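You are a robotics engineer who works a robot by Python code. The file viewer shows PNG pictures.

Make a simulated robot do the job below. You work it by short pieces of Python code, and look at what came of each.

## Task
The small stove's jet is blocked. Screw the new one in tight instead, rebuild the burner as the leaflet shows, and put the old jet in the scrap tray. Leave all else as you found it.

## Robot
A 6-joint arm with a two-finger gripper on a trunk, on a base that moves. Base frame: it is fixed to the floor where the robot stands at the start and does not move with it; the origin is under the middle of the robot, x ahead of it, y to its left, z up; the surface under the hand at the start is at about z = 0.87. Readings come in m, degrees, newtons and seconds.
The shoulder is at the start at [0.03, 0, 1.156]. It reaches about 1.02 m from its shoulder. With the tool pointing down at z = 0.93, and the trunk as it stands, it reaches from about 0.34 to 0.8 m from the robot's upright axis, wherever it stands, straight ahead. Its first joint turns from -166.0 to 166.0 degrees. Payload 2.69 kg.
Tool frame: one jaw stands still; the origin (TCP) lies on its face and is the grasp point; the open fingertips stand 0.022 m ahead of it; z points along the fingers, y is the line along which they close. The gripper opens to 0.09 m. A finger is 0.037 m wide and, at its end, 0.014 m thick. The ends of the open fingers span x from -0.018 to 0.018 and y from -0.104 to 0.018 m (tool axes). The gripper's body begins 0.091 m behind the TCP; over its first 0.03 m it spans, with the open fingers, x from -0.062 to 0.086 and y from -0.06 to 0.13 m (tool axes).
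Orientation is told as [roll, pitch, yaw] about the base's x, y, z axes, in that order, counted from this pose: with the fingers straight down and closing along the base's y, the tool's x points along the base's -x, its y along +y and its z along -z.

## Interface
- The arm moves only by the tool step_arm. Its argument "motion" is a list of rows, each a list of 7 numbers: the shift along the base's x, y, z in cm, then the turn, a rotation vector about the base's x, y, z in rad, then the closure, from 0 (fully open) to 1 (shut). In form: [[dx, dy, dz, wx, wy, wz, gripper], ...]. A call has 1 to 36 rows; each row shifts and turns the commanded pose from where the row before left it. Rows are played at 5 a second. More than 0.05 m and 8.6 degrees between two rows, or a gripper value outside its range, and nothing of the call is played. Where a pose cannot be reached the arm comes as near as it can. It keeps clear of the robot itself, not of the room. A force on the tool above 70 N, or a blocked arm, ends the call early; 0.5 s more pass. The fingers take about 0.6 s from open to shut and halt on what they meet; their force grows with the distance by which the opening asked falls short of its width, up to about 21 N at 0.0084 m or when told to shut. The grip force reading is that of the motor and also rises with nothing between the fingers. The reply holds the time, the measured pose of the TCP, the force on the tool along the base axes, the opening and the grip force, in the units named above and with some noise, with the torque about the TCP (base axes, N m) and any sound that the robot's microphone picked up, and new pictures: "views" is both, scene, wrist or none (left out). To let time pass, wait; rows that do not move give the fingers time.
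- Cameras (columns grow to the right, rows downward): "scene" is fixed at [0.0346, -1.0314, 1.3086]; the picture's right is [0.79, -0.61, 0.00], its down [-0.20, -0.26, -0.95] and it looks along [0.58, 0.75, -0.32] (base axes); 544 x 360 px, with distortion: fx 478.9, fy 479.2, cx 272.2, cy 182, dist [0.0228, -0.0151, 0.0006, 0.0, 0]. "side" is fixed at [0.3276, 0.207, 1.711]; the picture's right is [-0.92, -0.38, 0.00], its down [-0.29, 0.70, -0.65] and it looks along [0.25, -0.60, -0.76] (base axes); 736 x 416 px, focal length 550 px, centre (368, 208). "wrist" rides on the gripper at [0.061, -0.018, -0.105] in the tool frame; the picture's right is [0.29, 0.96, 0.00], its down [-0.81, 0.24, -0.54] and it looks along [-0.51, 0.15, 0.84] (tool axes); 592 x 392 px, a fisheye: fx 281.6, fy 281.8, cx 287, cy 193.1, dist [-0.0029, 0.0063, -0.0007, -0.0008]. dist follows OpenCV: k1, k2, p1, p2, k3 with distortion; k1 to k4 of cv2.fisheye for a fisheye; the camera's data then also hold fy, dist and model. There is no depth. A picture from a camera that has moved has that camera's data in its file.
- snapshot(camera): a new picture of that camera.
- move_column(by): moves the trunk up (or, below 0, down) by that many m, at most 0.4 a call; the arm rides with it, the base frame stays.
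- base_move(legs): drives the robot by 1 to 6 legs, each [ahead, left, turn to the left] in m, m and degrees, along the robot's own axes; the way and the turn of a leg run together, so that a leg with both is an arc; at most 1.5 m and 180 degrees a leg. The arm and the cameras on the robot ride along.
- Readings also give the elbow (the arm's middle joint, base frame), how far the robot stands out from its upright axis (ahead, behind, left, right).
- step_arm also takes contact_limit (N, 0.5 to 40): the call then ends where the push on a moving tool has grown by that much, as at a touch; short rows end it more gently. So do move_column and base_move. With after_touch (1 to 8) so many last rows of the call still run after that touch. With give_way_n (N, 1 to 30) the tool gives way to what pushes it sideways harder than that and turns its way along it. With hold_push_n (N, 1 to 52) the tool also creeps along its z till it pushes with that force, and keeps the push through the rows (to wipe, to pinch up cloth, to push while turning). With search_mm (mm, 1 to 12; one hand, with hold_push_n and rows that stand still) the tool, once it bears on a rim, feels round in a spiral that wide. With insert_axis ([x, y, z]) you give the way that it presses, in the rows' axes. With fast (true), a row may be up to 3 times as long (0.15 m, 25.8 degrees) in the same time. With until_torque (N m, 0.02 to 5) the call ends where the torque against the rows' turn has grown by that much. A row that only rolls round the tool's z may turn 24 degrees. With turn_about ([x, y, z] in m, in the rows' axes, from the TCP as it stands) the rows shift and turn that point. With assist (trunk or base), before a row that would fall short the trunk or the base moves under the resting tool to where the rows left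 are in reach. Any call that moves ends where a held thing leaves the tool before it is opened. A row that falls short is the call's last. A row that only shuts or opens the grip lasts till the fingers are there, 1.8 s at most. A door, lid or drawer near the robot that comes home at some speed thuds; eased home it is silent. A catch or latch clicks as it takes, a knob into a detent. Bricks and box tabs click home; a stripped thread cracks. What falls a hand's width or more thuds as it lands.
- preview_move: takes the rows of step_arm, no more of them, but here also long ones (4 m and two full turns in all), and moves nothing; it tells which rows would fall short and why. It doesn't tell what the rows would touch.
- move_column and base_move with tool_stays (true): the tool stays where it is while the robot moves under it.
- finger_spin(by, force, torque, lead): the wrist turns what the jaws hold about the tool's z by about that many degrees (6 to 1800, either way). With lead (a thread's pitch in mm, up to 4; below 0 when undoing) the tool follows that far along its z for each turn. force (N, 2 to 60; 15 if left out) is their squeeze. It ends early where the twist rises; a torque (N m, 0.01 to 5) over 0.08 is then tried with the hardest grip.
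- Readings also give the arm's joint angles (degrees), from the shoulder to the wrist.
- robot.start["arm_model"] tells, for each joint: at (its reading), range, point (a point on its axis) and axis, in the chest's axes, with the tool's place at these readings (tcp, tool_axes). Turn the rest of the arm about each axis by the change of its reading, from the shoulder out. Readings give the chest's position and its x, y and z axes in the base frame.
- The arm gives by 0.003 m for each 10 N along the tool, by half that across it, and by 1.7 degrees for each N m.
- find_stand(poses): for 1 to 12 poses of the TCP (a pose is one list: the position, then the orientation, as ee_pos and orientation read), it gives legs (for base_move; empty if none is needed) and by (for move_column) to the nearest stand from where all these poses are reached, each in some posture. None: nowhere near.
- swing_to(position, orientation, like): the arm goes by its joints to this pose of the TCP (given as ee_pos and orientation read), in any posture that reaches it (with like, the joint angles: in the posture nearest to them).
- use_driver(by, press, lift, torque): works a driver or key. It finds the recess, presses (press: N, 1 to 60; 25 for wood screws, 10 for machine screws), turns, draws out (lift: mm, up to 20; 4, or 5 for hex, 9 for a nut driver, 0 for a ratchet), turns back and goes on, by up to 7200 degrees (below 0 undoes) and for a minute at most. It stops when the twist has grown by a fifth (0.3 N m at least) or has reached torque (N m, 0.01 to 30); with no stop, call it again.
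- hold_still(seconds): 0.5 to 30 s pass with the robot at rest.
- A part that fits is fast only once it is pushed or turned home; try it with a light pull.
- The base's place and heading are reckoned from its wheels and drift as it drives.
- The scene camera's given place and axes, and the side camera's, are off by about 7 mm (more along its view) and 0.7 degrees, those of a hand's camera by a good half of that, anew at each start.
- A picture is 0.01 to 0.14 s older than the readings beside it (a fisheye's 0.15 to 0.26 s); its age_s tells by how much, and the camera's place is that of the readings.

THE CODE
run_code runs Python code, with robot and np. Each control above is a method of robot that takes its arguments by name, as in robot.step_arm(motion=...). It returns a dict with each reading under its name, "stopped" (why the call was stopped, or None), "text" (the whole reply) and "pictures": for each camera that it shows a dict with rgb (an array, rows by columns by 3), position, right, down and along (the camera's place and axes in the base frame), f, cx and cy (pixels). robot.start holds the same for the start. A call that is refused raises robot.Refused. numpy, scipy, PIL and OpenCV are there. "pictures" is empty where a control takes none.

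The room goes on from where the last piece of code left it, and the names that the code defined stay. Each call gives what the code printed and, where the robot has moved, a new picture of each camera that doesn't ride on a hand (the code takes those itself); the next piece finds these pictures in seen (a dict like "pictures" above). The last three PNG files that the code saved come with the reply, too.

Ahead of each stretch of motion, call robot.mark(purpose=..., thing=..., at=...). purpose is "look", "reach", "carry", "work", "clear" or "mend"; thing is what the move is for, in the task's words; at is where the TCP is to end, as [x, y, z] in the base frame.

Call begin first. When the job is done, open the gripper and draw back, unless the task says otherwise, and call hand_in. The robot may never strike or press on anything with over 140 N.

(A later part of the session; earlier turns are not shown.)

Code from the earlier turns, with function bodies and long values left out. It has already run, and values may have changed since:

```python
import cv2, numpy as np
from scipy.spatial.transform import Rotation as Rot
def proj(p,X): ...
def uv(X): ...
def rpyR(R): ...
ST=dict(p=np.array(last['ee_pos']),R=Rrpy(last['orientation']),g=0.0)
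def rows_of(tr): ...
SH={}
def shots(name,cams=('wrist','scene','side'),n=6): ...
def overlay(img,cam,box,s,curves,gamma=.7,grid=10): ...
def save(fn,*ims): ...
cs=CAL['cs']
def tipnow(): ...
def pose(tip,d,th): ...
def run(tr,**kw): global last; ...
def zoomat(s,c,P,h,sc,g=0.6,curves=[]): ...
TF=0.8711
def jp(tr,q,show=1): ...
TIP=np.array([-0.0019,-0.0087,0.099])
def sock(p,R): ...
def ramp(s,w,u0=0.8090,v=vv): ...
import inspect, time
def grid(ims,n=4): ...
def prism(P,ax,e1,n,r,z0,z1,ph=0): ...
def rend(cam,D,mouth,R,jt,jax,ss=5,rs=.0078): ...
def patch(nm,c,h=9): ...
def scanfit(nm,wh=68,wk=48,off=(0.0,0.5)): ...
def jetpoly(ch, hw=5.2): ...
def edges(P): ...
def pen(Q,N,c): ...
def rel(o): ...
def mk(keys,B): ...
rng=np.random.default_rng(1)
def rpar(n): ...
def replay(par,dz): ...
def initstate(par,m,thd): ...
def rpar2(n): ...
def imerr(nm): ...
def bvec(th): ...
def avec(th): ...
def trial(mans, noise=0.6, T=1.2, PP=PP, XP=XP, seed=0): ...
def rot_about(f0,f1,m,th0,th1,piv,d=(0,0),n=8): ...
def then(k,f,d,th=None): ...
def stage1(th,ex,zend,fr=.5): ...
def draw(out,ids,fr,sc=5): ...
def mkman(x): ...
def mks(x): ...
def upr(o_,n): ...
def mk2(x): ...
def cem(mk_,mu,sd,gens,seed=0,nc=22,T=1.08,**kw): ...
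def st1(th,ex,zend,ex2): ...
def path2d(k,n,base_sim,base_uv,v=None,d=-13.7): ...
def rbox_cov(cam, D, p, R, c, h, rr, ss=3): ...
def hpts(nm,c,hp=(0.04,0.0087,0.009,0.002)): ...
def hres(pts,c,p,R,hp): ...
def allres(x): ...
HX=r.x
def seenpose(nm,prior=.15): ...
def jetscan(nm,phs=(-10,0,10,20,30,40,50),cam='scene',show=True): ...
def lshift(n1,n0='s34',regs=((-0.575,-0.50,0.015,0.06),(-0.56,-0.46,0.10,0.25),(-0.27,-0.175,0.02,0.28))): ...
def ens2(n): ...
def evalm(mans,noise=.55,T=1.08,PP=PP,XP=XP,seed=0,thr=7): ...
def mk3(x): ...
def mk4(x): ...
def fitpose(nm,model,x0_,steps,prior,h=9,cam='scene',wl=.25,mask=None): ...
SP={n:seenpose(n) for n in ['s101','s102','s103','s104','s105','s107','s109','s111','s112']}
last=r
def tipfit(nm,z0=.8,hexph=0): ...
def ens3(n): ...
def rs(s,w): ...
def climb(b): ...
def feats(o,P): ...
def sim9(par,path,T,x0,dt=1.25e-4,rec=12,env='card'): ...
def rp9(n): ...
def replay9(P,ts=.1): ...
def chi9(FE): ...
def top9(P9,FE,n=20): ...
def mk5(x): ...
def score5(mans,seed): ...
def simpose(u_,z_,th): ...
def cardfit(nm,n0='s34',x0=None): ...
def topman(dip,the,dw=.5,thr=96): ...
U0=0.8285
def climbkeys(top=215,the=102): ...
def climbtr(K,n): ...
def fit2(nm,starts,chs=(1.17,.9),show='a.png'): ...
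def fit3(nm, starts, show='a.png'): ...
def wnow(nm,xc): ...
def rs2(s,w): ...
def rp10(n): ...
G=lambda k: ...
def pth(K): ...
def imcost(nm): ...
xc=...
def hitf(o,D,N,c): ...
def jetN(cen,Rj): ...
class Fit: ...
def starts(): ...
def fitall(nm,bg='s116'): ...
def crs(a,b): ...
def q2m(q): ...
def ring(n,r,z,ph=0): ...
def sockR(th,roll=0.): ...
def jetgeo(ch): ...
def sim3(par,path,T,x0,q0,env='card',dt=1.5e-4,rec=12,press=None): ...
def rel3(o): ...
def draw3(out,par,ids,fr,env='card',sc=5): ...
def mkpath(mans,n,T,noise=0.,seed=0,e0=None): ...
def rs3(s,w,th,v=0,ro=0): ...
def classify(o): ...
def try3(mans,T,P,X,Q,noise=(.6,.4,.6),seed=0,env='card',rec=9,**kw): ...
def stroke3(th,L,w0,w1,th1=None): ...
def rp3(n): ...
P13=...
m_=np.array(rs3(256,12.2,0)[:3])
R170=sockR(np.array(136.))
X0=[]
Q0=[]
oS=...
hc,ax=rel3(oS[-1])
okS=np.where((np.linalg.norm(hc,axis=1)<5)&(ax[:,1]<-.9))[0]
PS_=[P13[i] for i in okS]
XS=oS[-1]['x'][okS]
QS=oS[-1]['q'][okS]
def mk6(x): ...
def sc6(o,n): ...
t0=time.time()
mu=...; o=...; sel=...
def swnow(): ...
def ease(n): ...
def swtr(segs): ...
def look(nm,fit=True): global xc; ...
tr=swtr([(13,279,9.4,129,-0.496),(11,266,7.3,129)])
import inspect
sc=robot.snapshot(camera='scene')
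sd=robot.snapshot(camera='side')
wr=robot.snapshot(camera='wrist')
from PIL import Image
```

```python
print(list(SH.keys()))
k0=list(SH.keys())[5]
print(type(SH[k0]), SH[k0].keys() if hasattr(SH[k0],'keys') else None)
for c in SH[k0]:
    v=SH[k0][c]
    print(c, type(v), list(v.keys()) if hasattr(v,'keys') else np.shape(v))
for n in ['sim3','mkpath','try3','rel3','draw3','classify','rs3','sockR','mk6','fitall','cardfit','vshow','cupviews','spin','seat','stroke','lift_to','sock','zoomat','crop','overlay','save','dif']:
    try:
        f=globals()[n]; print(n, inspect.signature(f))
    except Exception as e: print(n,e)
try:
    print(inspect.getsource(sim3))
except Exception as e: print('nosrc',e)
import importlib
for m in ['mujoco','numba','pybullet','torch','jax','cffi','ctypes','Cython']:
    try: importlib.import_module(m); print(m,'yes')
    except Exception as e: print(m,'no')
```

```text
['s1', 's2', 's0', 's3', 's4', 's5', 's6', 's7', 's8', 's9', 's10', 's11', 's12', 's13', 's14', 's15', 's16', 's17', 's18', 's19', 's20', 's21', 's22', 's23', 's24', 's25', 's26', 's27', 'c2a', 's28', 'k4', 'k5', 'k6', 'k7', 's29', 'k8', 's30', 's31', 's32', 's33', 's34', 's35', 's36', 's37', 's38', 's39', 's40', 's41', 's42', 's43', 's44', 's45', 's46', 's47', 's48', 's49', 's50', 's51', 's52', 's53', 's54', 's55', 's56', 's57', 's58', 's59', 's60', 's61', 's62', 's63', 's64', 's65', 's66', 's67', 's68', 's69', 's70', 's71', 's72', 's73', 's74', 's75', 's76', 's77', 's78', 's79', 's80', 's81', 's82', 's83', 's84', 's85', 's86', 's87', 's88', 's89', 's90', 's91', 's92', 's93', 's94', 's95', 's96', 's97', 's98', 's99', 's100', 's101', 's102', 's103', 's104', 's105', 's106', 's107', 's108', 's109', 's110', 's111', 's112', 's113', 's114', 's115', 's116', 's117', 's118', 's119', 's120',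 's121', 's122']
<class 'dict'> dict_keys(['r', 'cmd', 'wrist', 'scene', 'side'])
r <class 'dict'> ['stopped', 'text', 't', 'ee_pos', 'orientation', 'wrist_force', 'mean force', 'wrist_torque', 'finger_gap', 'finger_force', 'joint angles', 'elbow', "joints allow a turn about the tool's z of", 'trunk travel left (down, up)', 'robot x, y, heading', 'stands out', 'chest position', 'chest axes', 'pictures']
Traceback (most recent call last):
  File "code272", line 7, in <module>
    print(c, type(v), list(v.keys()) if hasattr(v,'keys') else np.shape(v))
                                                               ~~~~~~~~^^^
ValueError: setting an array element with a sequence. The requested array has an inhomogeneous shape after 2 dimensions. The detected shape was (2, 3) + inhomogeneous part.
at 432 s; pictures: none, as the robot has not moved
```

```python
print(SH['s4']['wrist'].keys() if hasattr(SH['s4']['wrist'],'keys') else type(SH['s4']['wrist']))
for k in SH:
    try:
        r=SH[k]['r']; print(k, r['t'], np.round(r['ee_pos'],3), np.round(r['orientation'],0), r['finger_gap'])
    except Exception as e: print(k,'-')
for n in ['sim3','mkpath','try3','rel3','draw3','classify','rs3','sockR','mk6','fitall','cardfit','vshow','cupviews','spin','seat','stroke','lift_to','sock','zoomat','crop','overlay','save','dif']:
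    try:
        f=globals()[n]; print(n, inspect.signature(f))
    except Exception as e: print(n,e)
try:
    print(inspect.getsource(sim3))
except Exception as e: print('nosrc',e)
import importlib,os
for m in ['mujoco','numba','pybullet','torch','jax','cffi','ctypes','Cython']:
    try: importlib.import_module(m); print(m,'yes')
    except Exception as e: print(m,'no')
print(os.cpu_count())
```

```text
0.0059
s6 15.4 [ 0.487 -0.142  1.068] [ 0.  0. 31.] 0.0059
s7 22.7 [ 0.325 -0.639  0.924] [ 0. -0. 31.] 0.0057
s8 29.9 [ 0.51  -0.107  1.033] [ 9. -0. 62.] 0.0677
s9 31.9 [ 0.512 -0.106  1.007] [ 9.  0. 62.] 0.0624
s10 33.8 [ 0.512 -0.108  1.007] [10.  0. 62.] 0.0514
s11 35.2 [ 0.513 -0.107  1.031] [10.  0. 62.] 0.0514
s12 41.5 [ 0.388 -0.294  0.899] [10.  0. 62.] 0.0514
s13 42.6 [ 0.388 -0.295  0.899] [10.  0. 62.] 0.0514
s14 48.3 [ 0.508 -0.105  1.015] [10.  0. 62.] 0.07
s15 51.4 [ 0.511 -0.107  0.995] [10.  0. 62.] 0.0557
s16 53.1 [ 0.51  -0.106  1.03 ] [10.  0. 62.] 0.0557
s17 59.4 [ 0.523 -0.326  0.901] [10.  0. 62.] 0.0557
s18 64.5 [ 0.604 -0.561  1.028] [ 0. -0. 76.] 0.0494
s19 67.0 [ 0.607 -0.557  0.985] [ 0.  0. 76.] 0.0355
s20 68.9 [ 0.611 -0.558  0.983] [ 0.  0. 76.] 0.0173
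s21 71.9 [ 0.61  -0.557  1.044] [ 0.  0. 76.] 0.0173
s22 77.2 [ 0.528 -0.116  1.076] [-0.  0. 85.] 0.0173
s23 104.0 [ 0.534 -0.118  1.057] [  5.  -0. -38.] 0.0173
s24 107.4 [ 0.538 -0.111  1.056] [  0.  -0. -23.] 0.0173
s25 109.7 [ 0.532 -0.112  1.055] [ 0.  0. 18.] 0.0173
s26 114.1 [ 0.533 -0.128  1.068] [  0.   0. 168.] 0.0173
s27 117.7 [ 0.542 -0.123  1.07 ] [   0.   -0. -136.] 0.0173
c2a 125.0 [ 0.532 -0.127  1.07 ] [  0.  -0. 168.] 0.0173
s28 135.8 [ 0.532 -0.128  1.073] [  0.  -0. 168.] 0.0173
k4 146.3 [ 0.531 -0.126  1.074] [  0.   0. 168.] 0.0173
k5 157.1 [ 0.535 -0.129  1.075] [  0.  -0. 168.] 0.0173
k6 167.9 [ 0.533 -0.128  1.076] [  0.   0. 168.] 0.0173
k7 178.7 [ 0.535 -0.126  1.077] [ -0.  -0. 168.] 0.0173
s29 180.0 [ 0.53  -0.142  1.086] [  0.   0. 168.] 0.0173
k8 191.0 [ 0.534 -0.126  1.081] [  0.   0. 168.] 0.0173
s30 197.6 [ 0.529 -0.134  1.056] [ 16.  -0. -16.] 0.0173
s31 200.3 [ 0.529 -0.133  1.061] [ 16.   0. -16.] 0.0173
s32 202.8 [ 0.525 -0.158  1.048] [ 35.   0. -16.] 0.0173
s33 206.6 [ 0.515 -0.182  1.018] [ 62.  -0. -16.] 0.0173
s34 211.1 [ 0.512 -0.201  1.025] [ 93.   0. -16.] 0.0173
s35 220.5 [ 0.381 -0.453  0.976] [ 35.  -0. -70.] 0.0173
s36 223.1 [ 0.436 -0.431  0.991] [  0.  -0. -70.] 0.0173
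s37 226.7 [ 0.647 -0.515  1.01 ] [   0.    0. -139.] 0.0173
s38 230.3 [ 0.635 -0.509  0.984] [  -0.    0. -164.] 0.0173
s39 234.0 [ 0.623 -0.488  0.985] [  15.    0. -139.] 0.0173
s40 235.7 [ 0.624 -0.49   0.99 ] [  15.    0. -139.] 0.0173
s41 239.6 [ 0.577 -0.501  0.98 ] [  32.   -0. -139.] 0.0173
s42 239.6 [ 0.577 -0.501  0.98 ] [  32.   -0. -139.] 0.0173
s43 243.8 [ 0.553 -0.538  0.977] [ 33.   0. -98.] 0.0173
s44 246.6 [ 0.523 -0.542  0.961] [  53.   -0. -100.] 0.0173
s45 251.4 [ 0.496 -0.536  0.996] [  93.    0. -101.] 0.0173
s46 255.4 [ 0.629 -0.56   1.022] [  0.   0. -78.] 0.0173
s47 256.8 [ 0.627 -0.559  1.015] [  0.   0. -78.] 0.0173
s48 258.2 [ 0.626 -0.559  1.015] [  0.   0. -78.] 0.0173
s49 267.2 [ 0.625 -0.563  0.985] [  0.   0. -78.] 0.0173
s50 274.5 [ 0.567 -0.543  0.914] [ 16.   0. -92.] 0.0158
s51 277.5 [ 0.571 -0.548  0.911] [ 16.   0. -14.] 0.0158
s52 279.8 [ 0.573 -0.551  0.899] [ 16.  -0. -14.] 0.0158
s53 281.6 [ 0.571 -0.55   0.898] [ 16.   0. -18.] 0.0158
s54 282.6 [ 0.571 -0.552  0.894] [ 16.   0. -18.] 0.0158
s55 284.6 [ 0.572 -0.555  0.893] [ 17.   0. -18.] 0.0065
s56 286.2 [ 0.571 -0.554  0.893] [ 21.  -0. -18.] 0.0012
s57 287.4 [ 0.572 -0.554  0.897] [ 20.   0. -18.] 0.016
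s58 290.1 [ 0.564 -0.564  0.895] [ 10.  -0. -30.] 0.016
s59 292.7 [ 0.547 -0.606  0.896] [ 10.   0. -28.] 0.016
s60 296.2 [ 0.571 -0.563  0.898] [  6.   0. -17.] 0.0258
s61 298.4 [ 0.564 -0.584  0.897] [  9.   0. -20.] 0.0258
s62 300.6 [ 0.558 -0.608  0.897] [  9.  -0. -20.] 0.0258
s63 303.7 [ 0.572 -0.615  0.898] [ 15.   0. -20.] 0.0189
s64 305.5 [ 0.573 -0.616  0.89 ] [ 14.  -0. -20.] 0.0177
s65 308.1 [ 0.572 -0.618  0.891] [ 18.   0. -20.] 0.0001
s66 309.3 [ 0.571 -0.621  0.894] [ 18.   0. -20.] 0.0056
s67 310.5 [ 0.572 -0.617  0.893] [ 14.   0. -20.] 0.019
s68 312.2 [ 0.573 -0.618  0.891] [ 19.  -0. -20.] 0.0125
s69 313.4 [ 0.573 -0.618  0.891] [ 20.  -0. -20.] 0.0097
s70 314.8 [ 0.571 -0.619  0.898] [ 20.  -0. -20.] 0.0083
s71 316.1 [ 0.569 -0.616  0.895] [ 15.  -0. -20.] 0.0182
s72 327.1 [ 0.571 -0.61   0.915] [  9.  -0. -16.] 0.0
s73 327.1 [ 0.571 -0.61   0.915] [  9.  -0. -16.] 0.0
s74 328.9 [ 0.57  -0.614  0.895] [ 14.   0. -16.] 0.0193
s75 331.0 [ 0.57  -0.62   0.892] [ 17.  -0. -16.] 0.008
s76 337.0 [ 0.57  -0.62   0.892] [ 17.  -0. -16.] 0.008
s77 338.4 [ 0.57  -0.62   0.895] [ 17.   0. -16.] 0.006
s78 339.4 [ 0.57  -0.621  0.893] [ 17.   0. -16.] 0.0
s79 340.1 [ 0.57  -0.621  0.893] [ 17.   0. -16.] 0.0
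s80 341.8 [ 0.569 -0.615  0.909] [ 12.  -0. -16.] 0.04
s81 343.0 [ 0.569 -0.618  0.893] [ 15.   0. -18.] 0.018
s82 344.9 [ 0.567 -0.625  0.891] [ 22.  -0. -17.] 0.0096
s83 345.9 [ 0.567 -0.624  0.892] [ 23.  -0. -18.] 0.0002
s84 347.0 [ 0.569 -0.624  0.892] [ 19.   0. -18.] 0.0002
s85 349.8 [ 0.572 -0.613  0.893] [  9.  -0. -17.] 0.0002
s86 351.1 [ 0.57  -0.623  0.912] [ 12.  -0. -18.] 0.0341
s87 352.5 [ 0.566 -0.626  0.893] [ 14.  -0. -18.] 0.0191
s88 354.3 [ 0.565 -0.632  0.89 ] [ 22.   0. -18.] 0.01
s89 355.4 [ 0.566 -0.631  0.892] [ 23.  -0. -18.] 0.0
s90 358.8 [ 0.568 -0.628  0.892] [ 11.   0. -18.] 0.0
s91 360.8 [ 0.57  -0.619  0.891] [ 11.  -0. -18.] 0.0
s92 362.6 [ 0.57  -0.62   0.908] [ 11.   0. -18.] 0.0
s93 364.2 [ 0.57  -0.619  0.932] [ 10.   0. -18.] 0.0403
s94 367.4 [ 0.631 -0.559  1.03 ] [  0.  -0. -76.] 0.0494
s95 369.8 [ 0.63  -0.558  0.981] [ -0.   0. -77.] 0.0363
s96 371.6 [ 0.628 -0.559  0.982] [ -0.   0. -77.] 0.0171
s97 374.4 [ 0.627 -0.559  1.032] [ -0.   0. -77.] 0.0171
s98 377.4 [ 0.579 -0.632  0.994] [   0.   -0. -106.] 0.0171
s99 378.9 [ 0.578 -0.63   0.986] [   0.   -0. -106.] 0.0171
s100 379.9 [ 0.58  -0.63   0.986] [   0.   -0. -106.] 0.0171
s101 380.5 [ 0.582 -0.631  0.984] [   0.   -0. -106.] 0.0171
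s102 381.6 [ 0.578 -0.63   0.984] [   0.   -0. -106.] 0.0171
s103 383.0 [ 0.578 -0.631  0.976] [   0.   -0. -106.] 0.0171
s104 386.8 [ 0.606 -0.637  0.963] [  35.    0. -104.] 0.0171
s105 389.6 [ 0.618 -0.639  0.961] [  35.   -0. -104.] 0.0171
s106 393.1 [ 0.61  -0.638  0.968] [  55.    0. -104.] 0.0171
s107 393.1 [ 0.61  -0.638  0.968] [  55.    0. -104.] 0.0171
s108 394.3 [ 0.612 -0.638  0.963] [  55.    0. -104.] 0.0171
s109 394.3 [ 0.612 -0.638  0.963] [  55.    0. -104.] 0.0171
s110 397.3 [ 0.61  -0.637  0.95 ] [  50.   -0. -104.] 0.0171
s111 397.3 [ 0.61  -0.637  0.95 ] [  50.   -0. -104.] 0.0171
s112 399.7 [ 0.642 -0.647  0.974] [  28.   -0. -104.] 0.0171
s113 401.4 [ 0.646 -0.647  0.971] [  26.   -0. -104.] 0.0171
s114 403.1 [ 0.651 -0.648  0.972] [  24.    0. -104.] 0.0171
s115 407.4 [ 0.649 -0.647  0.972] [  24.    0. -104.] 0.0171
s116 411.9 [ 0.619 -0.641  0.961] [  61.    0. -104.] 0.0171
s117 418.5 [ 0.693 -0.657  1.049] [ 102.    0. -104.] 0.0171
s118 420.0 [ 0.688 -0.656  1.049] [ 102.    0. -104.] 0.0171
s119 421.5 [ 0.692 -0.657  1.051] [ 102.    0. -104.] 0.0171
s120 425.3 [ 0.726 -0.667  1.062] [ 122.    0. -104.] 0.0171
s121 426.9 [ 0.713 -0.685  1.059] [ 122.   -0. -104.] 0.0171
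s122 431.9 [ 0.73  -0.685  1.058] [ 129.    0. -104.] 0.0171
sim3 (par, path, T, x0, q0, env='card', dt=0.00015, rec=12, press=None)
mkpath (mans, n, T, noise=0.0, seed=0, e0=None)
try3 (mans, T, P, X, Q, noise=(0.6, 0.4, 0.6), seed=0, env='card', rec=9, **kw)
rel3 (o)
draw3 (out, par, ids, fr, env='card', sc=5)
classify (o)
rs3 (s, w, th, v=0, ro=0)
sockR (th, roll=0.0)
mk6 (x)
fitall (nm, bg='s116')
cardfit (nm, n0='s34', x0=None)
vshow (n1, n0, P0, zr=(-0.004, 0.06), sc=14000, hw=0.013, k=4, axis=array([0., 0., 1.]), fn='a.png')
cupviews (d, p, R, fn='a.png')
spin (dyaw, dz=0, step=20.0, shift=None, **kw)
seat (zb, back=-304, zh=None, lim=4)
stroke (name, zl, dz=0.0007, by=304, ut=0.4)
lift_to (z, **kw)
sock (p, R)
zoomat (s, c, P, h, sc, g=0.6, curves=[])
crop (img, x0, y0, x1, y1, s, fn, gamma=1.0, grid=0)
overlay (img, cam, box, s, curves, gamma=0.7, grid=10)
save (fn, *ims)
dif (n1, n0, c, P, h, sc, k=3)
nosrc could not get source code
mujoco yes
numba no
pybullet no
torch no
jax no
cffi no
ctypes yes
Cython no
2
at 432 s; pictures: none, as the robot has not moved
```

```python
for n in ['sim3','mkpath','try3','rel3','draw3','classify','rs3','sockR','mk6','fitall','cardfit','vshow','cupviews','spin','seat','stroke','lift_to','sock','zoomat','crop','overlay','save','dif']:
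    pass
w=SH['s4']['wrist']; print(type(w), list(w.keys()) if hasattr(w,'keys') else '')
def im(s,c):
    a=SH[s][c]['rgb']; return np.clip(a,0,255).astype(np.uint8)
def sheet(names,c,cols,fn,box=None,sc=1.0):
    ims=[]
    from PIL import ImageDraw
    for n in names:
        I=Image.fromarray(im(n,c))
        if box: I=I.crop(box)
        I=I.resize((int(I.width*sc),int(I.height*sc)),Image.LANCZOS)
        ImageDraw.Draw(I).text((4,4),n,fill=(255,255,0)); ims.append(I)
    W,H=ims[0].size; rows=(len(ims)+cols-1)//cols
    S=Image.new('RGB',(W*cols,H*rows))
    for i,I in enumerate(ims): S.paste(I,((i%cols)*W,(i//cols)*H))
    S.save(fn)
sheet(['s16','s17','s22','s37','s50','s54','s55','s56','s65','s70','s83','s92'],'wrist',4,'a.png',box=(150,40,430,280),sc=1.5)
sheet(['s50','s54','s56','s65','s83','s92'],'scene',3,'b.png',box=(340,200,520,340),sc=3)
```

```text
<class 'dict'> ['position', 'right', 'down', 'along', 'f', 'cx', 'cy', 'fy', 'dist', 'model', 'age_s', 'rgb', 'sd']
at 432 s; pictures: a.png, b.png
```

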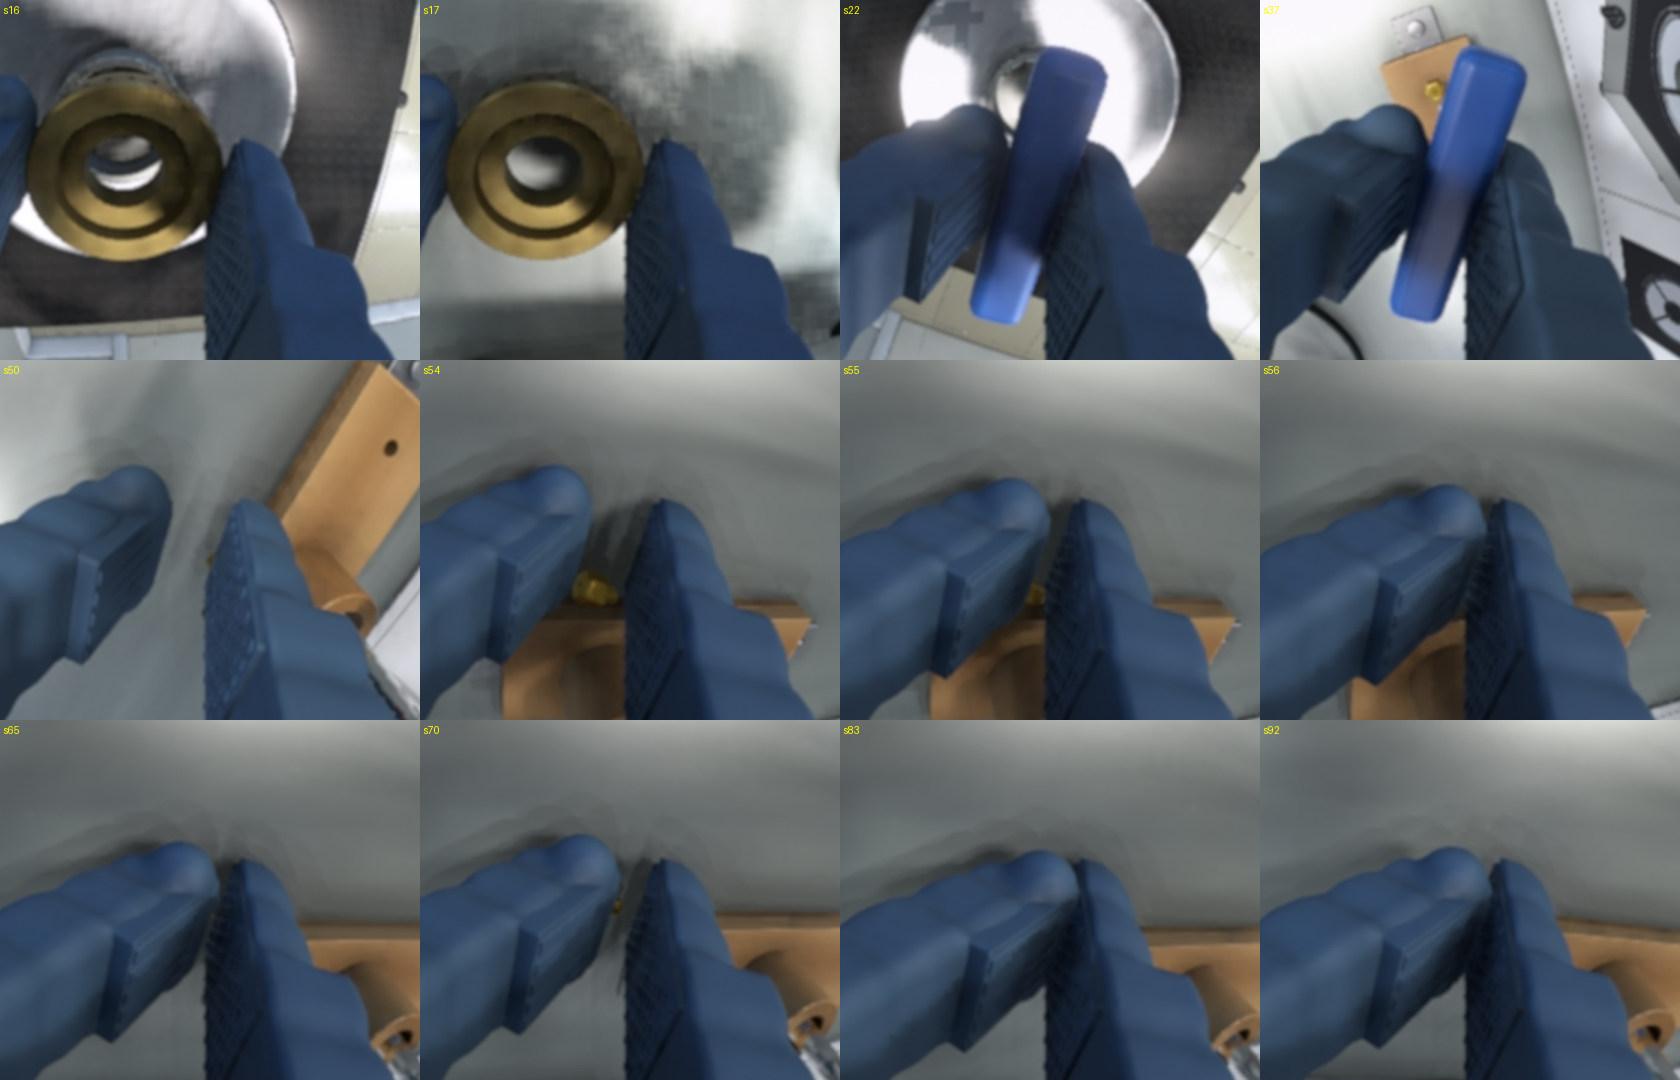

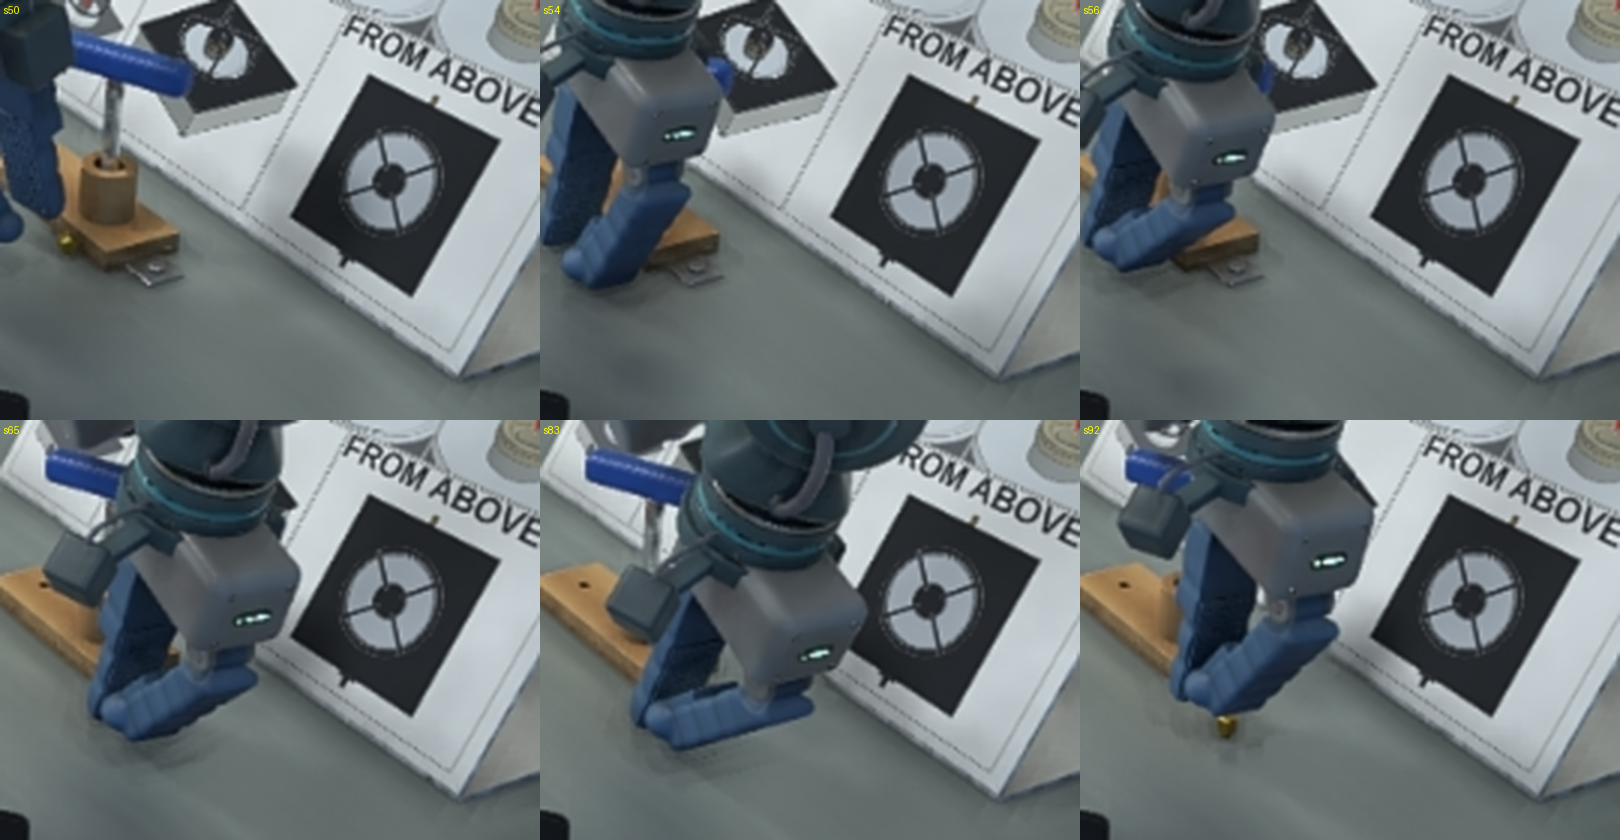

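```python
import mujoco, time
from scipy.spatial.transform import Rotation as SR
print(mujoco.__version__)
def _v(a): return ' '.join('%.6g'%x for x in np.ravel(a))
def mjmodel(p, env):
    # lengths in mm in p; env: xml of fixed geoms. Socket frame: z out of the mouth, corners along +-y, origin at the mouth's centre
    m=1e-3; a=p['af']/2; Rc=a/np.cos(np.pi/6); ro=p['ro']; D=p['D']; lc=p['lc']
    meshes=''; geoms=''
    for k in range(6):
        a0=np.radians(30+60*k); a1=np.radians(90+60*k); am=(a0+a1)/2
        e=lambda t: np.array([np.cos(t),np.sin(t)])
        if p.get('box',0):
            t=ro*np.cos(np.pi/6)-a+0.5
            hw=(a+t*p['box'])*np.tan(np.pi/6)
            n=e(am); tt=e(am+np.pi/2)
            P2=[n*a+tt*hw,n*a-tt*hw,n*(a+t)+tt*hw,n*(a+t)-tt*hw]
            V=[[*q,z] for q in P2 for z in (0,-D)]
        else:
            V=[]
            for t in (a0,a1):
                V+=[[*(e(t)*Rc),-lc],[*(e(t)*(Rc+lc/np.cos(np.pi/6))),0],[*(e(t)*Rc),-D]] if lc>0 else [[*(e(t)*Rc),0],[*(e(t)*Rc),-D]]
            for t in np.linspace(a0,a1,4): V+=[[*(e(t)*ro),0],[*(e(t)*ro),-D]]
        meshes+=f'<mesh name="w{k}" vertex="{_v(np.array(V)*m)}"/>'
        geoms+=f'<geom type="mesh" mesh="w{k}" class="s"/>'
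    geoms+=f'<geom type="cylinder" size="{ro*m} {0.002}" pos="0 0 {-(D+2)*m}" class="s"/><geom type="capsule" size="0.0045" fromto="0 0 {-(D+8)*m} 0 0 -0.08" class="s"/>'
    # jet frame: z towards the tip, origin at the head's centre, corners along +-y
    r=4.5/np.cos(np.pi/6); H=p['H']/2; V=[]
    for k in range(6):
        t=np.radians(30+60*k)
        for sg,c in ((-1,p['ct']),(1,p['cb'])):
            if c>0: V+=[[r*np.cos(t),r*np.sin(t),sg*(H-c)],[(r-c)*np.cos(t),(r-c)*np.sin(t),sg*H]]
            else: V+=[[r*np.cos(t),r*np.sin(t),sg*H]]
    meshes+=f'<mesh name="hd" vertex="{_v(np.array(V)*m)}"/>'
    L=p['L']
    xml=f'''<mujoco><option timestep="{p.get('dt',0.001)}" cone="elliptic" impratio="{p.get('ir',5)}" integrator="implicitfast"><flag multiccd="{p.get('mc','enable')}"/></option>
<default><geom solref="{p.get('tc',0.004)} 1" solimp="0.95 0.99 0.0005" condim="3"/>
<default class="s"><geom contype="1" conaffinity="6" friction="{p['ms']}" mass="0.001" priority="1"/></default>
<default class="e"><geom contype="4" conaffinity="3" friction="{p['me']}" priority="2"/></default>
<default class="j"><geom contype="2" conaffinity="5" density="8500"/></default></default>
<asset>{meshes}{env[0]}</asset><worldbody>{env[1]}
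<body name="sock" gravcomp="1"><inertial pos="0 0 0" mass="0.3" diaginertia="2e-4 2e-4 2e-4"/>
<joint name="x" type="slide" axis="1 0 0"/><joint name="y" type="slide" axis="0 1 0"/><joint name="z" type="slide" axis="0 0 1"/>
<joint name="az" axis="0 0 1"/><joint name="ti" axis="0 -1 0"/><joint name="ro" axis="0 0 -1"/>
<body name="s2" xyaxes="0 1 0 1 0 0" gravcomp="1">{geoms}</body></body>
<body name="jet"><freejoint/><geom type="mesh" mesh="hd" class="j"/><geom type="cylinder" size="{p['rs']*m} {L/2*m}" pos="0 0 {(H+L/2)*m}" class="j"/></body>
</worldbody><actuator>
<position joint="x" kp="{p.get('k',2000)}" kv="50"/><position joint="y" kp="{p.get('k',2000)}" kv="50"/><position joint="z" kp="{p.get('k',2000)*1.5}" kv="60"/>
<position joint="az" kp="20" kv="0.15"/><position joint="ti" kp="20" kv="0.15"/><position joint="ro" kp="5" kv="0.08"/></actuator></mujoco>'''
    return mujoco.MjModel.from_xml_string(xml)
# world: x ahead (azimuth), z up; tilt 0 = down, 90 = along +x.  socket y = 'up' side when tilted
def Rsock(az,ti,ro):
    return (SR.from_rotvec([0,0,np.radians(az)])*SR.from_rotvec([0,-np.radians(ti),0])*SR.from_rotvec([0,0,-np.radians(ro)])).as_matrix()@np.array([[0,1,0],[1,0,0],[0,0,-1.]]).T
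def mjinit(M,q,jp_,jR):
    d=mujoco.MjData(M); qq=np.r_[np.array(q[:3])*1e-3,np.radians(q[3:])]
    d.qpos[:6]=qq; d.ctrl[:]=qq; d.qpos[6:9]=np.array(jp_)*1e-3; x=SR.from_matrix(jR).as_quat(); d.qpos[9:13]=[x[3],*x[:3]]
    mujoco.mj_forward(M,d); return d
def jetw(d):
    w=d.qpos[9:13]; return d.qpos[6:9]*1e3, SR.from_quat([*w[1:],w[0]]).as_matrix()
def jetrel(d):
    p,R=jetw(d); Rs=Rsock(*np.degrees(d.qpos[3:6])); return Rs.T@(p-d.qpos[:3]*1e3), Rs.T@R
def mjrun(M,d,keys,cb=None,sub=10):
    # keys: list of (T, q) ; linear between
    q0=d.ctrl.copy(); dt=M.opt.timestep
    for T,q in keys:
        q1=np.r_[np.array(q[:3])*1e-3,np.radians(q[3:])]; n=max(1,int(round(T/dt/sub)))
        for i in range(n):
            d.ctrl[:]=q0+(q1-q0)*(i+1)/n; mujoco.mj_step(M,d,sub)
            if cb and cb(d): return False
        q0=q1
    return True
def randpar(g):
    c=g.choice([0,0.5,1.0,1.0]); 
    return dict(af=g.uniform(9.6,10.5),ro=g.uniform(7.3,7.9),D=g.uniform(8,11),lc=g.choice([0,0,0.4]),box=g.choice([0,0,0.5]),H=8.3,ct=c,cb=c*g.choice([0,1,1]),L=5.0,rs=2.75,ms=g.uniform(0.35,1.0),me=g.uniform(0.4,1.0))
P_nom=dict(af=10,ro=7.8,D=10,lc=0,H=8.3,ct=1,cb=1,L=5,rs=2.75,ms=0.6,me=0.7)
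M=mjmodel(P_nom,('',''))
Rs=Rsock(0,130,0); print(np.round(Rs,2))
def Sstate(spin=0,ang=0):
    # jet z = -y(socket), ridge (jet y) along socket z
    R=np.array([[1,0,0],[0,0,1.],[0,-1,0]]).T
    return SR.from_rotvec([-np.radians(ang),0,0]).as_matrix()@R@SR.from_rotvec([0,0,np.radians(spin)]).as_matrix()
print(Sstate(0,18)[:,2], np.linalg.det(Sstate()))
d=mjinit(M,[0,0,0,0,130,0],Rs@np.array([0,0.5,4.0]),Rs@Sstate())
print(np.round(d.xmat[2].reshape(3,3),2))
t0=time.time(); mjrun(M,d,[(1.0,[0,0,0,0,130,0])]); print(time.time()-t0)
p,R=jetrel(d); print(np.round(p,2),np.round(R[:,2],2))
```

```text
3.10.0
[[ 0.   -0.64  0.77]
 [ 1.    0.    0.  ]
 [ 0.    0.77  0.64]]
[ 0.     -0.9511  0.309 ] 1.0
[[ 0.   -0.64  0.77]
 [ 1.    0.   -0.  ]
 [-0.    0.77  0.64]]
5.356274366378784
Traceback (most recent call last):
  File "code275", line 86, in <module>
    p,R=jetrel(d); print(np.round(p,2),np.round(R[:,2],2))
        ~~~~~~^^^
  File "code275", line 61, in jetrel
    p,R=jetw(d); Rs=Rsock(*np.degrees(d.qpos[3:6])); return Rs.T@(p-d.qpos[:3]*1e3), Rs.T@R
        ~~~~^^^
  File "code275", line 59, in jetw
    w=d.qpos[9:13]; return d.qpos[6:9]*1e3, SR.from_quat([*w[1:],w[0]]).as_matrix()
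                                            ~~~~~~~~~~~~^^^^^^^^^^^^^^^
ValueError: Found zero norm quaternions in `quat`.
at 432 s; pictures: none, as the robot has not moved
```

```python
print(M.nq,M.nv,d.qpos,d.time,[ (i,d.warning[i].number) for i in range(7)])
d=mjinit(M,[0,0,0,0,130,0],Rs@np.array([0,0.5,4.0]),Rs@Sstate())
print(M.body_mass, d.ncon)
for i in range(12):
    t0=time.time(); mujoco.mj_step(M,d,5); print(round(time.time()-t0,4), d.ncon, np.round(d.qpos,4), d.solver_niter[0])
```

```text
13 12 [nan nan nan nan nan nan nan nan nan nan nan nan nan] 0.001 [(0, 0), (1, 0), (2, 0), (3, 0), (4, 0), (5, 1), (6, 0)]
[0.     0.3    0.008  0.0057] 0
0.0002 0 [-0.     -0.      0.     -0.      2.2689  0.      0.0027 -0.      0.0028  0.2418  0.6645  0.6645  0.2418] 0
0.0001 0 [-0.      0.      0.     -0.      2.2689  0.      0.0027 -0.      0.0025  0.2418  0.6645  0.6645  0.2418] 0
0.0001 0 [-0.      0.      0.      0.      2.2689  0.      0.0027 -0.      0.0019  0.2418  0.6645  0.6645  0.2418] 0
0.0163 12 [nan nan nan nan nan nan nan nan nan nan nan nan nan] 100
0.0298 12 [nan nan nan nan nan nan nan nan nan nan nan nan nan] 100
0.0276 12 [nan nan nan nan nan nan nan nan nan nan nan nan nan] 100
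0.0303 12 [nan nan nan nan nan nan nan nan nan nan nan nan nan] 100
0.0304 12 [nan nan nan nan nan nan nan nan nan nan nan nan nan] 100
0.0304 12 [nan nan nan nan nan nan nan nan nan nan nan nan nan] 100
0.0286 12 [nan nan nan nan nan nan nan nan nan nan nan nan nan] 100
0.0303 12 [nan nan nan nan nan nan nan nan nan nan nan nan nan] 100
0.0295 12 [nan nan nan nan nan nan nan nan nan nan nan nan nan] 100
at 432 s; pictures: none, as the robot has not moved
```

```python
_mk0=mujoco.MjModel.from_xml_string
def mjmodel(p, env):
    m=1e-3; a=p['af']/2; Rc=a/np.cos(np.pi/6); ro=p['ro']; D=p['D']; lc=p['lc']
    meshes=''; geoms=''
    for k in range(6):
        a0=np.radians(30+60*k); a1=np.radians(90+60*k); am=(a0+a1)/2
        e=lambda t: np.array([np.cos(t),np.sin(t)])
        if p.get('box',0):
            t=ro*np.cos(np.pi/6)-a+0.5
            hw=(a+t*p['box'])*np.tan(np.pi/6)
            n=e(am); tt=e(am+np.pi/2); c=n*(a+t/2)
            geoms+=f'<geom type="box" size="{_v(np.array([t/2,hw,D/2])*m)}" pos="{_v(np.array([*c,-D/2])*m)}" euler="0 0 {np.degrees(am)}" class="s"/>'
            continue
        VV=[]
        for t in (a0,a1):
            VV+=[[*(e(t)*Rc),-lc],[*(e(t)*(Rc+lc/np.cos(np.pi/6))),0],[*(e(t)*Rc),-D]] if lc>0 else [[*(e(t)*Rc),0],[*(e(t)*Rc),-D]]
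        for t in np.linspace(a0,a1,4): VV+=[[*(e(t)*ro),0],[*(e(t)*ro),-D]]
        meshes+=f'<mesh name="w{k}" vertex="{_v(np.array(VV)*m)}"/>'
        geoms+=f'<geom type="mesh" mesh="w{k}" class="s"/>'
    geoms+=f'<geom type="cylinder" size="{ro*m*0.95} {0.002}" pos="0 0 {-(D+2)*m}" class="s"/><geom type="capsule" size="0.0045" fromto="0 0 {-(D+8)*m} 0 0 -0.08" class="s"/>'
    r=4.5/np.cos(np.pi/6); H=p['H']/2; VV=[]
    for k in range(6):
        t=np.radians(30+60*k)
        for sg,c in ((-1,p['ct']),(1,p['cb'])):
            if c>0: VV+=[[r*np.cos(t),r*np.sin(t),sg*(H-c)],[(r-c)*np.cos(t),(r-c)*np.sin(t),sg*H]]
            else: VV+=[[r*np.cos(t),r*np.sin(t),sg*H]]
    meshes+=f'<mesh name="hd" vertex="{_v(np.array(VV)*m)}"/>'
    L=p['L']
    xml=f'''<mujoco><option timestep="{p.get('dt',0.001)}" cone="elliptic" impratio="{p.get('ir',5)}" integrator="implicitfast" iterations="30"><flag multiccd="{p.get('mc','enable')}"/></option>
<default><geom solref="{p.get('tc',0.004)} 1" solimp="0.95 0.99 0.0005" condim="3"/>
<default class="s"><geom contype="1" conaffinity="6" friction="{p['ms']}" mass="0.001" priority="1"/></default>
<default class="e"><geom contype="4" conaffinity="3" friction="{p['me']}" priority="2"/></default>
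<default class="j"><geom contype="2" conaffinity="5" density="8500"/></default></default>
<asset>{meshes}{env[0]}</asset><worldbody>{env[1]}
<body name="sock" gravcomp="1"><inertial pos="0 0 0" mass="0.3" diaginertia="1e-4 1e-4 1e-4"/>
<joint name="x" type="slide" axis="1 0 0"/><joint name="y" type="slide" axis="0 1 0"/><joint name="z" type="slide" axis="0 0 1"/>
<joint name="az" axis="0 0 1" armature="1e-4"/><joint name="ti" axis="0 -1 0" armature="1e-4"/><joint name="ro" axis="0 0 -1" armature="1e-4"/>
<body name="s2" xyaxes="0 1 0 1 0 0" gravcomp="1">{geoms}</body></body>
<body name="jet"><freejoint/><geom type="mesh" mesh="hd" class="j"/><geom type="cylinder" size="{p['rs']*m} {L/2*m}" pos="0 0 {(H+L/2)*m}" class="j"/></body>
</worldbody><actuator>
<position joint="x" kp="{p.get('k',2000)}" kv="50"/><position joint="y" kp="{p.get('k',2000)}" kv="50"/><position joint="z" kp="{p.get('k',2000)*1.2}" kv="55"/>
<position joint="az" kp="20" kv="0.15"/><position joint="ti" kp="20" kv="0.15"/><position joint="ro" kp="5" kv="0.08"/></actuator></mujoco>'''
    return _mk0(xml)
M=mjmodel(P_nom,('',''))
d=mjinit(M,[0,0,0,0,130,0],Rs@np.array([0,0.5,4.0]),Rs@Sstate())
t0=time.time(); mjrun(M,d,[(1.0,[0,0,0,0,130,0])]); print(time.time()-t0)
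p,R=jetrel(d); print(np.round(p,2),np.round(R[:,2],2))
g=np.random.default_rng(0)
for i in range(12):
    P=randpar(g); M=mjmodel(P,('',''))
    d=mjinit(M,[0,0,0,0,140,0],Rsock(0,140,0)@np.array([0,1.5,4.5]),Rsock(0,140,0)@Sstate())
    mjrun(M,d,[(0.7,[0,0,0,0,140,0])]); p,R=jetrel(d)
    print({k:round(float(v),2) for k,v in P.items() if k in('af','lc','box','ct','cb','ms')},np.round(p,1),np.round(R[:,2],2))
```

```text
0.016791582107543945
[    0.86 -3082.43 -2505.17] [-0.   -0.26 -0.97]
{'af': 9.84, 'lc': 0.0, 'box': 0.0, 'ct': 1.0, 'cb': 1.0, 'ms': 0.94} [ 0.  -0.1  2.7] [-0. -1.  0.]
{'af': 10.09, 'lc': 0.4, 'box': 0.5, 'ct': 1.0, 'cb': 0.0, 'ms': 0.91} [0.  0.5 3. ] [ 0.   -1.    0.03]
{'af': 9.76, 'lc': 0.4, 'box': 0.0, 'ct': 1.0, 'cb': 0.0, 'ms': 0.62} [-0.   0.5  2.8] [ 0.   -1.    0.05]
{'af': 10.2, 'lc': 0.0, 'box': 0.5, 'ct': 0.0, 'cb': 0.0, 'ms': 1.0} [   -0.7 -1232.7 -1360.2] [-0.01  1.   -0.03]
{'af': 10.19, 'lc': 0.4, 'box': 0.5, 'ct': 0.5, 'cb': 0.0, 'ms': 0.82} [0.  0.3 3.2] [ 0.   -1.   -0.05]
{'af': 10.04, 'lc': 0.0, 'box': 0.0, 'ct': 0.5, 'cb': 0.5, 'ms': 0.72} [ 0.  -0.1  3.1] [-0.   -1.    0.01]
{'af': 9.9, 'lc': 0.0, 'box': 0.0, 'ct': 1.0, 'cb': 0.0, 'ms': 0.76} [0.  0.5 3.1] [-0.   -1.    0.02]
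{'af': 10.31, 'lc': 0.4, 'box': 0.0, 'ct': 0.5, 'cb': 0.0, 'ms': 0.57} [0.  0.2 2.7] [-0.   -1.    0.02]
{'af': 10.32, 'lc': 0.0, 'box': 0.0, 'ct': 1.0, 'cb': 1.0, 'ms': 0.48} [-0.   0.   2.2] [ 0.   -0.99  0.17]
{'af': 9.87, 'lc': 0.0, 'box': 0.5, 'ct': 1.0, 'cb': 1.0, 'ms': 0.59} [ 0.  -0.1  2.7] [ 0. -1.  0.]
{'af': 10.43, 'lc': 0.0, 'box': 0.0, 'ct': 1.0, 'cb': 1.0, 'ms': 0.63} [-0.   0.1  2. ] [ 0.   -0.98  0.2 ]
{'af': 10.45, 'lc': 0.4, 'box': 0.0, 'ct': 0.5, 'cb': 0.5, 'ms': 0.69} [ 0.  -0.4  2.8] [-0. -1.  0.]
at 432 s; pictures: none, as the robot has not moved
```

```python
def cls(d):
    p,R=jetrel(d); a=R[:,2]
    if np.linalg.norm(p)>14: return 'X'
    if a[2]>0.93: return 'N' if p[2]<0.5 else 'P'
    if a[2]<-0.8: return 'I'
    if a[2]>0.55: return 'H'
    return 'S' if a[1]<-0.6 else ('U' if a[1]>0.6 else 'L')
from collections import Counter
g=np.random.default_rng(1)
ENS=[]
while len(ENS)<40:
    P=randpar(g); M=mjmodel(P,('',''))
    d=mjinit(M,[0,0,0,0,150,0],Rsock(0,150,0)@np.array([0,0.8,4.0]),Rsock(0,150,0)@Sstate())
    mjrun(M,d,[(0.4,[0,0,0,0,150,0])])
    if cls(d)=='S': ENS.append((P,M,*jetrel(d)))
lost=lambda d: np.linalg.norm(d.qpos[6:9]-d.qpos[:3])>0.016
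t0=time.time()
for roll in (0,60,90,120,180):
    th=[]; cl=[]
    for P,M,p,R in ENS[:20]:
        Rs=Rsock(0,175,0); d=mjinit(M,[0,0,0,0,175,0],Rs@p,Rs@R)
        mjrun(M,d,[(0.2,[0,0,0,0,175,0]),(0.6,[0,0,0,0,175,roll])]); c0=cls(d)
        mjrun(M,d,[(2.0,[0,0,0,0,80,roll])],cb=lost); th.append(round(np.degrees(d.qpos[4]))); cl.append(c0+cls(d))
    print(roll,sorted(th),Counter(cl),round(time.time()-t0))
```

```text
0 [111, 111, 112, 115, 115, 115, 116, 116, 118, 118, 118, 119, 120, 120, 121, 121, 123, 130, 132, 132] Counter({'SX': 20}) 3
60 [107, 110, 111, 112, 112, 112, 114, 115, 116, 117, 117, 118, 119, 120, 121, 122, 126, 127, 132, 132] Counter({'SX': 20}) 6
90 [111, 113, 114, 114, 115, 116, 117, 119, 120, 120, 122, 122, 123, 124, 126, 127, 132, 132, 136, 137] Counter({'SX': 20}) 8
120 [110, 111, 111, 111, 112, 112, 112, 114, 115, 116, 117, 118, 119, 119, 123, 123, 129, 130, 132, 133] Counter({'SX': 20}) 10
180 [106, 107, 108, 108, 108, 108, 109, 109, 111, 111, 112, 113, 113, 113, 114, 115, 115, 115, 117, 117] Counter({'SX': 20}) 13
at 432 s; pictures: none, as the robot has not moved
```

```python
c30,s30=np.cos(np.pi/6),0.5
SD=np.array([s30,0,c30]); NN=np.array([-c30,0,s30])
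def cardenv(top=300.):
    # card's face through the origin, s up the slope (origin at s=0)
    ctr=(SD*(top/2)-NN*5)*1e-3
    return ('',f'<geom type="box" size="0.005 0.2 {top/2*1e-3}" pos="{_v(ctr)}" euler="0 30 0" class="e"/>')
def qc(s,w,th,v=0,ro=0,az=0):
    p=SD*s+NN*w; return [p[0],v,p[2],az,th,ro]
def swof(d): p=d.qpos[:3]*1e3; return p@SD,p@NN
def wristh(s,w,th): return 1.4+s*c30+w*0.5-267*np.sin(np.radians(th-90))
print(swnow(), wristh(266,7.3,129), wristh(256,10.2,122))
g=np.random.default_rng(2)
E0=[]; t0=time.time()
while len(E0)<60:
    P=randpar(g); P['k']=600
    M=mjmodel(P,cardenv())
    w0=g.uniform(7.8,10.5); th=129+g.normal()*0.5; ro=g.normal()*4
    Rs=Rsock(0,th,ro); q=qc(268,w0+4,th,0,ro)
    d=mjinit(M,q,np.array(q[:3])+Rs@np.array([0,0.8,3.6]),Rs@Sstate(g.normal()*4,g.uniform(0,8)))
    mjrun(M,d,[(0.15,q),(0.4,qc(268-g.uniform(0,4),w0,th,0,ro)),]); 
    mjrun(M,d,[(0.1,np.r_[d.ctrl[:3]*1e3,np.degrees(d.ctrl[3:])])])
    p,R=jetrel(d)
    if cls(d) in 'SH' and R[1,2]<-0.6:
        E0.append((P,M,d.qpos.copy(),d.ctrl.copy()))
        if len(E0)<30: print(round(w0,1),np.round(swof(d),1),np.round(p,1),np.round(R[:,2],2),round(P['ms'],2),round(P['me'],2))
print(time.time()-t0)
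```

```text
(np.float64(265.98829600000005), np.float64(7.299678800000084), np.float64(129.00000000000003), np.float64(-0.49599999999999994)) 67.38421299635414 86.7140598185506
7.9 [265.9  10.2] [0.1 0.4 3. ] [-0.03 -0.99  0.11] 0.82 0.51
8.7 [264.2  10.2] [0.  0.4 3. ] [ 0.   -0.99  0.15] 0.6 0.51
10.1 [264.   12.1] [-0.  -1.7  4.9] [-0.01 -0.95 -0.32] 0.92 0.81
9.2 [265.2  12.2] [-0.  -2.1  5.1] [-0.06 -0.93 -0.36] 0.8 0.6
8.3 [264.4  10.1] [-0.   0.6  3.4] [ 0.   -0.99  0.12] 0.85 0.64
9.4 [264.7  11.4] [ 2.9 -3.   5.8] [-0.66 -0.64 -0.4 ] 0.96 0.85
7.8 [266.4  10.2] [0.1 0.4 3.1] [-0.02 -1.    0.06] 0.36 0.58
9.6 [263.8  10.5] [-0.2  0.2  3.6] [-0.   -1.   -0.07] 0.47 0.67
8.6 [266.9  10.4] [0.  0.2 3.4] [ 0.   -1.   -0.07] 0.48 0.73
9.5 [265.   12.6] [-0.1 -2.6  5.1] [ 0.02 -0.92 -0.4 ] 0.96 0.55
10.4 [266.7  13.3] [-0.7 -4.9  6.3] [ 0.12 -0.75 -0.65] 0.6 0.74
9.1 [266.1  12.5] [ 0.2 -2.6  5.5] [ 0.   -0.89 -0.45] 0.69 0.81
8.5 [266.4  10.7] [ 0.  -0.1  3.5] [-0.  -1.  -0.1] 0.82 0.94
8.3 [266.7  10. ] [-0.   0.7  3.2] [ 0.01 -1.   -0.04] 0.65 0.61
10.4 [263.4  12.1] [-0.  -1.7  5. ] [ 0.   -0.95 -0.33] 0.36 0.94
8.3 [265.3   9.6] [0.  0.4 1.7] [-0.01 -0.95  0.31] 0.5 0.44
8.5 [267.   10.3] [-0.1  0.1  2.8] [ 0.02 -1.    0.01] 0.53 0.65
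8.4 [266.4  10.3] [-0.   0.2  2.8] [-0.01 -1.    0.03] 0.59 0.79
8.6 [265.   10.3] [0.1 0.3 3.1] [-0.03 -1.    0.04] 0.49 0.94
9.3 [264.5  11.2] [ 0.  -0.7  4.1] [ 0.09 -0.98 -0.2 ] 0.66 0.8
8.7 [264.5  10.2] [-0.   0.2  2.5] [ 0.   -0.99  0.17] 0.95 0.89
10.2 [264.   12.4] [-0.  -2.1  4.8] [-0.   -0.95 -0.32] 0.87 0.62
8.2 [267.   10.3] [-0.2  0.3  3. ] [ 0.08 -1.   -0.03] 0.43 0.77
10.2 [265.3  13. ] [-3.1 -4.7  5.6] [ 0.35 -0.73 -0.59] 0.65 0.59
8.4 [266.3   9.9] [-0.2  0.7  3. ] [-0.   -1.    0.03] 0.93 0.52
8.4 [264.   10.3] [0.  0.7 4. ] [-0.03 -1.    0.05] 0.36 0.94
8.6 [265.7  10.3] [0.1 0.3 2.9] [-0.01 -1.    0.07] 0.56 1.0
7.9 [266.6  10.3] [-0.   0.4  3.4] [ 0.01 -1.    0.01] 0.83 0.41
8.1 [266.6  10.1] [-0.1  0.5  3.1] [ 0.   -1.   -0.05] 0.95 0.79
4.507357358932495
at 432 s; pictures: none, as the robot has not moved
```

```python
import re
def _mk0(xml):
    m=re.search(r'<!--LATE(.*?)LATE-->',xml,re.S)
    if m: xml=xml.replace(m.group(0),'').replace('</worldbody>',m.group(1)+'</worldbody>')
    return mujoco.MjModel.from_xml_string(xml)
def cardenv(F=0.8,top=300.):
    ctr=(SD*(top/2)-NN*5)*1e-3
    return ('',f'<!--LATE<body name="card" gravcomp="1"><joint type="slide" axis="{_v(-NN)}" range="0 0.05" stiffness="{F/0.1}" springref="-0.1" damping="0.5" solreflimit="0.004 1"/><geom type="box" size="0.005 0.2 {top/2*1e-3}" pos="{_v(ctr)}" euler="0 30 0" class="e" mass="0.05"/></body>LATE-->')
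def cq(d): return np.r_[d.ctrl[:3]*1e3,np.degrees(d.ctrl[3:])]
g=np.random.default_rng(2)
E0=[]; t0=time.time(); tr_=0
while len(E0)<64:
    tr_+=1
    P=randpar(g); P['k']=1800; P['F']=g.uniform(0.4,1.2)
    M=mjmodel(P,cardenv(P['F']))
    w0=g.uniform(7.6,10.5); th=129+g.normal()*0.5; ro=g.normal()*4
    Rs=Rsock(0,th,ro); q=qc(268,11.2,th,0,ro)
    d=mjinit(M,q,np.array(q[:3])+Rs@np.array([0,0.8,3.4]),Rs@Sstate(g.normal()*4,g.uniform(0,8)))
    q1=qc(268-g.uniform(0,7),w0,th,0,ro)
    mjrun(M,d,[(0.05,q),(0.15,qc(268,w0,th,0,ro)),(0.3,q1),(0.15,q1)])
    p,R=jetrel(d)
    if cls(d) in 'SH' and R[1,2]<-0.8 and R[2,2]>0.0:
        E0.append((P,M,d.qpos.copy(),d.ctrl.copy()))
        if len(E0)<25: print(round(w0,1),np.round(swof(d),1),round(d.qpos[13]*1e3,1),np.round(p,1),np.round(R[:,2],2),round(P['ms'],2),round(P['me'],2))
print(time.time()-t0,tr_)
```

```text
8.4 [263.2   8.6] 0.9 [0.1 1.2 3.9] [-0.03 -0.94  0.35] 0.82 0.51
10.2 [263.1  10.2] -0.0 [0.4 0.2 2.2] [-0.1  -0.83  0.55] 0.47 0.61
9.1 [263.6   9.5] 0.1 [-0.1  1.2  3.9] [ 0.01 -0.95  0.31] 0.9 0.79
9.6 [261.2   9.7] -0.0 [0.2 1.6 4.8] [-0.03 -0.89  0.46] 0.49 0.46
7.7 [263.6   7.9] 1.3 [-0.1  1.7  4.1] [ 0.   -0.95  0.33] 0.47 0.76
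9.6 [262.5   9.7] -0.0 [-0.   1.1  3.5] [ 0.01 -0.89  0.45] 0.68 0.98
7.8 [266.6   8.4] 1.7 [0.  0.6 3.2] [-0.  -1.   0.1] 0.54 0.95
7.8 [262.2   8.3] 0.8 [-0.1  2.   4.9] [ 0.01 -0.93  0.36] 0.38 0.99
10.2 [265.9  10.3] -0.0 [-0.   0.3  3. ] [ 0.02 -0.99  0.14] 0.74 0.98
7.9 [265.3   8.5] 1.1 [-0.1  1.4  4.1] [ 0.02 -1.    0.1 ] 0.52 0.68
8.0 [262.7   8.4] 1.1 [-0.1  1.5  4.2] [-0.   -0.94  0.35] 0.8 0.93
9.1 [261.8   9.2] -0.0 [0.  2.  4.5] [ 0.02 -0.92  0.39] 0.77 0.97
10.2 [262.8  10.2] -0.0 [0.4 0.2 2.6] [-0.07 -0.87  0.48] 0.36 0.87
8.2 [265.9   8.5] 1.6 [-0.1  0.5  3.1] [ 0.03 -0.98  0.18] 0.51 0.68
8.1 [261.2   8.2] -0.0 [-1.1  3.3  6. ] [ 0.06 -0.93  0.36] 0.36 0.94
7.9 [266.2   8.2] 1.6 [0.1 1.1 3.4] [-0.06 -0.99  0.09] 0.39 0.5
9.4 [265.7  10. ] -0.0 [-0.   0.7  3.3] [ 0.   -0.98  0.18] 0.77 0.53
8.5 [267.5   8.9] 1.0 [0.  0.7 2.8] [ 0.   -1.    0.04] 0.83 0.44
8.6 [264.8   9.2] 0.2 [-0.   1.5  3.6] [ 0.   -0.98  0.21] 0.56 0.87
8.6 [267.2   9.1] 1.1 [-0.   0.6  3.4] [ 0.01 -1.    0.02] 0.63 0.67
9.7 [263.4   9.8] -0.0 [0.  1.3 4.4] [-0.   -0.94  0.34] 0.8 0.63
9.9 [265.5  10.1] -0.0 [0.  0.6 3.4] [-0.01 -0.98  0.18] 0.76 0.69
9.5 [265.5  10.1] 0.1 [0.  0.9 4.4] [ 0.01 -0.97  0.24] 0.85 0.8
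9.6 [265.3  10. ] 0.2 [0.  0.9 4.2] [ 0.02 -0.98  0.19] 0.86 0.43
3.379058361053467 65
at 432 s; pictures: none, as the robot has not moved
```

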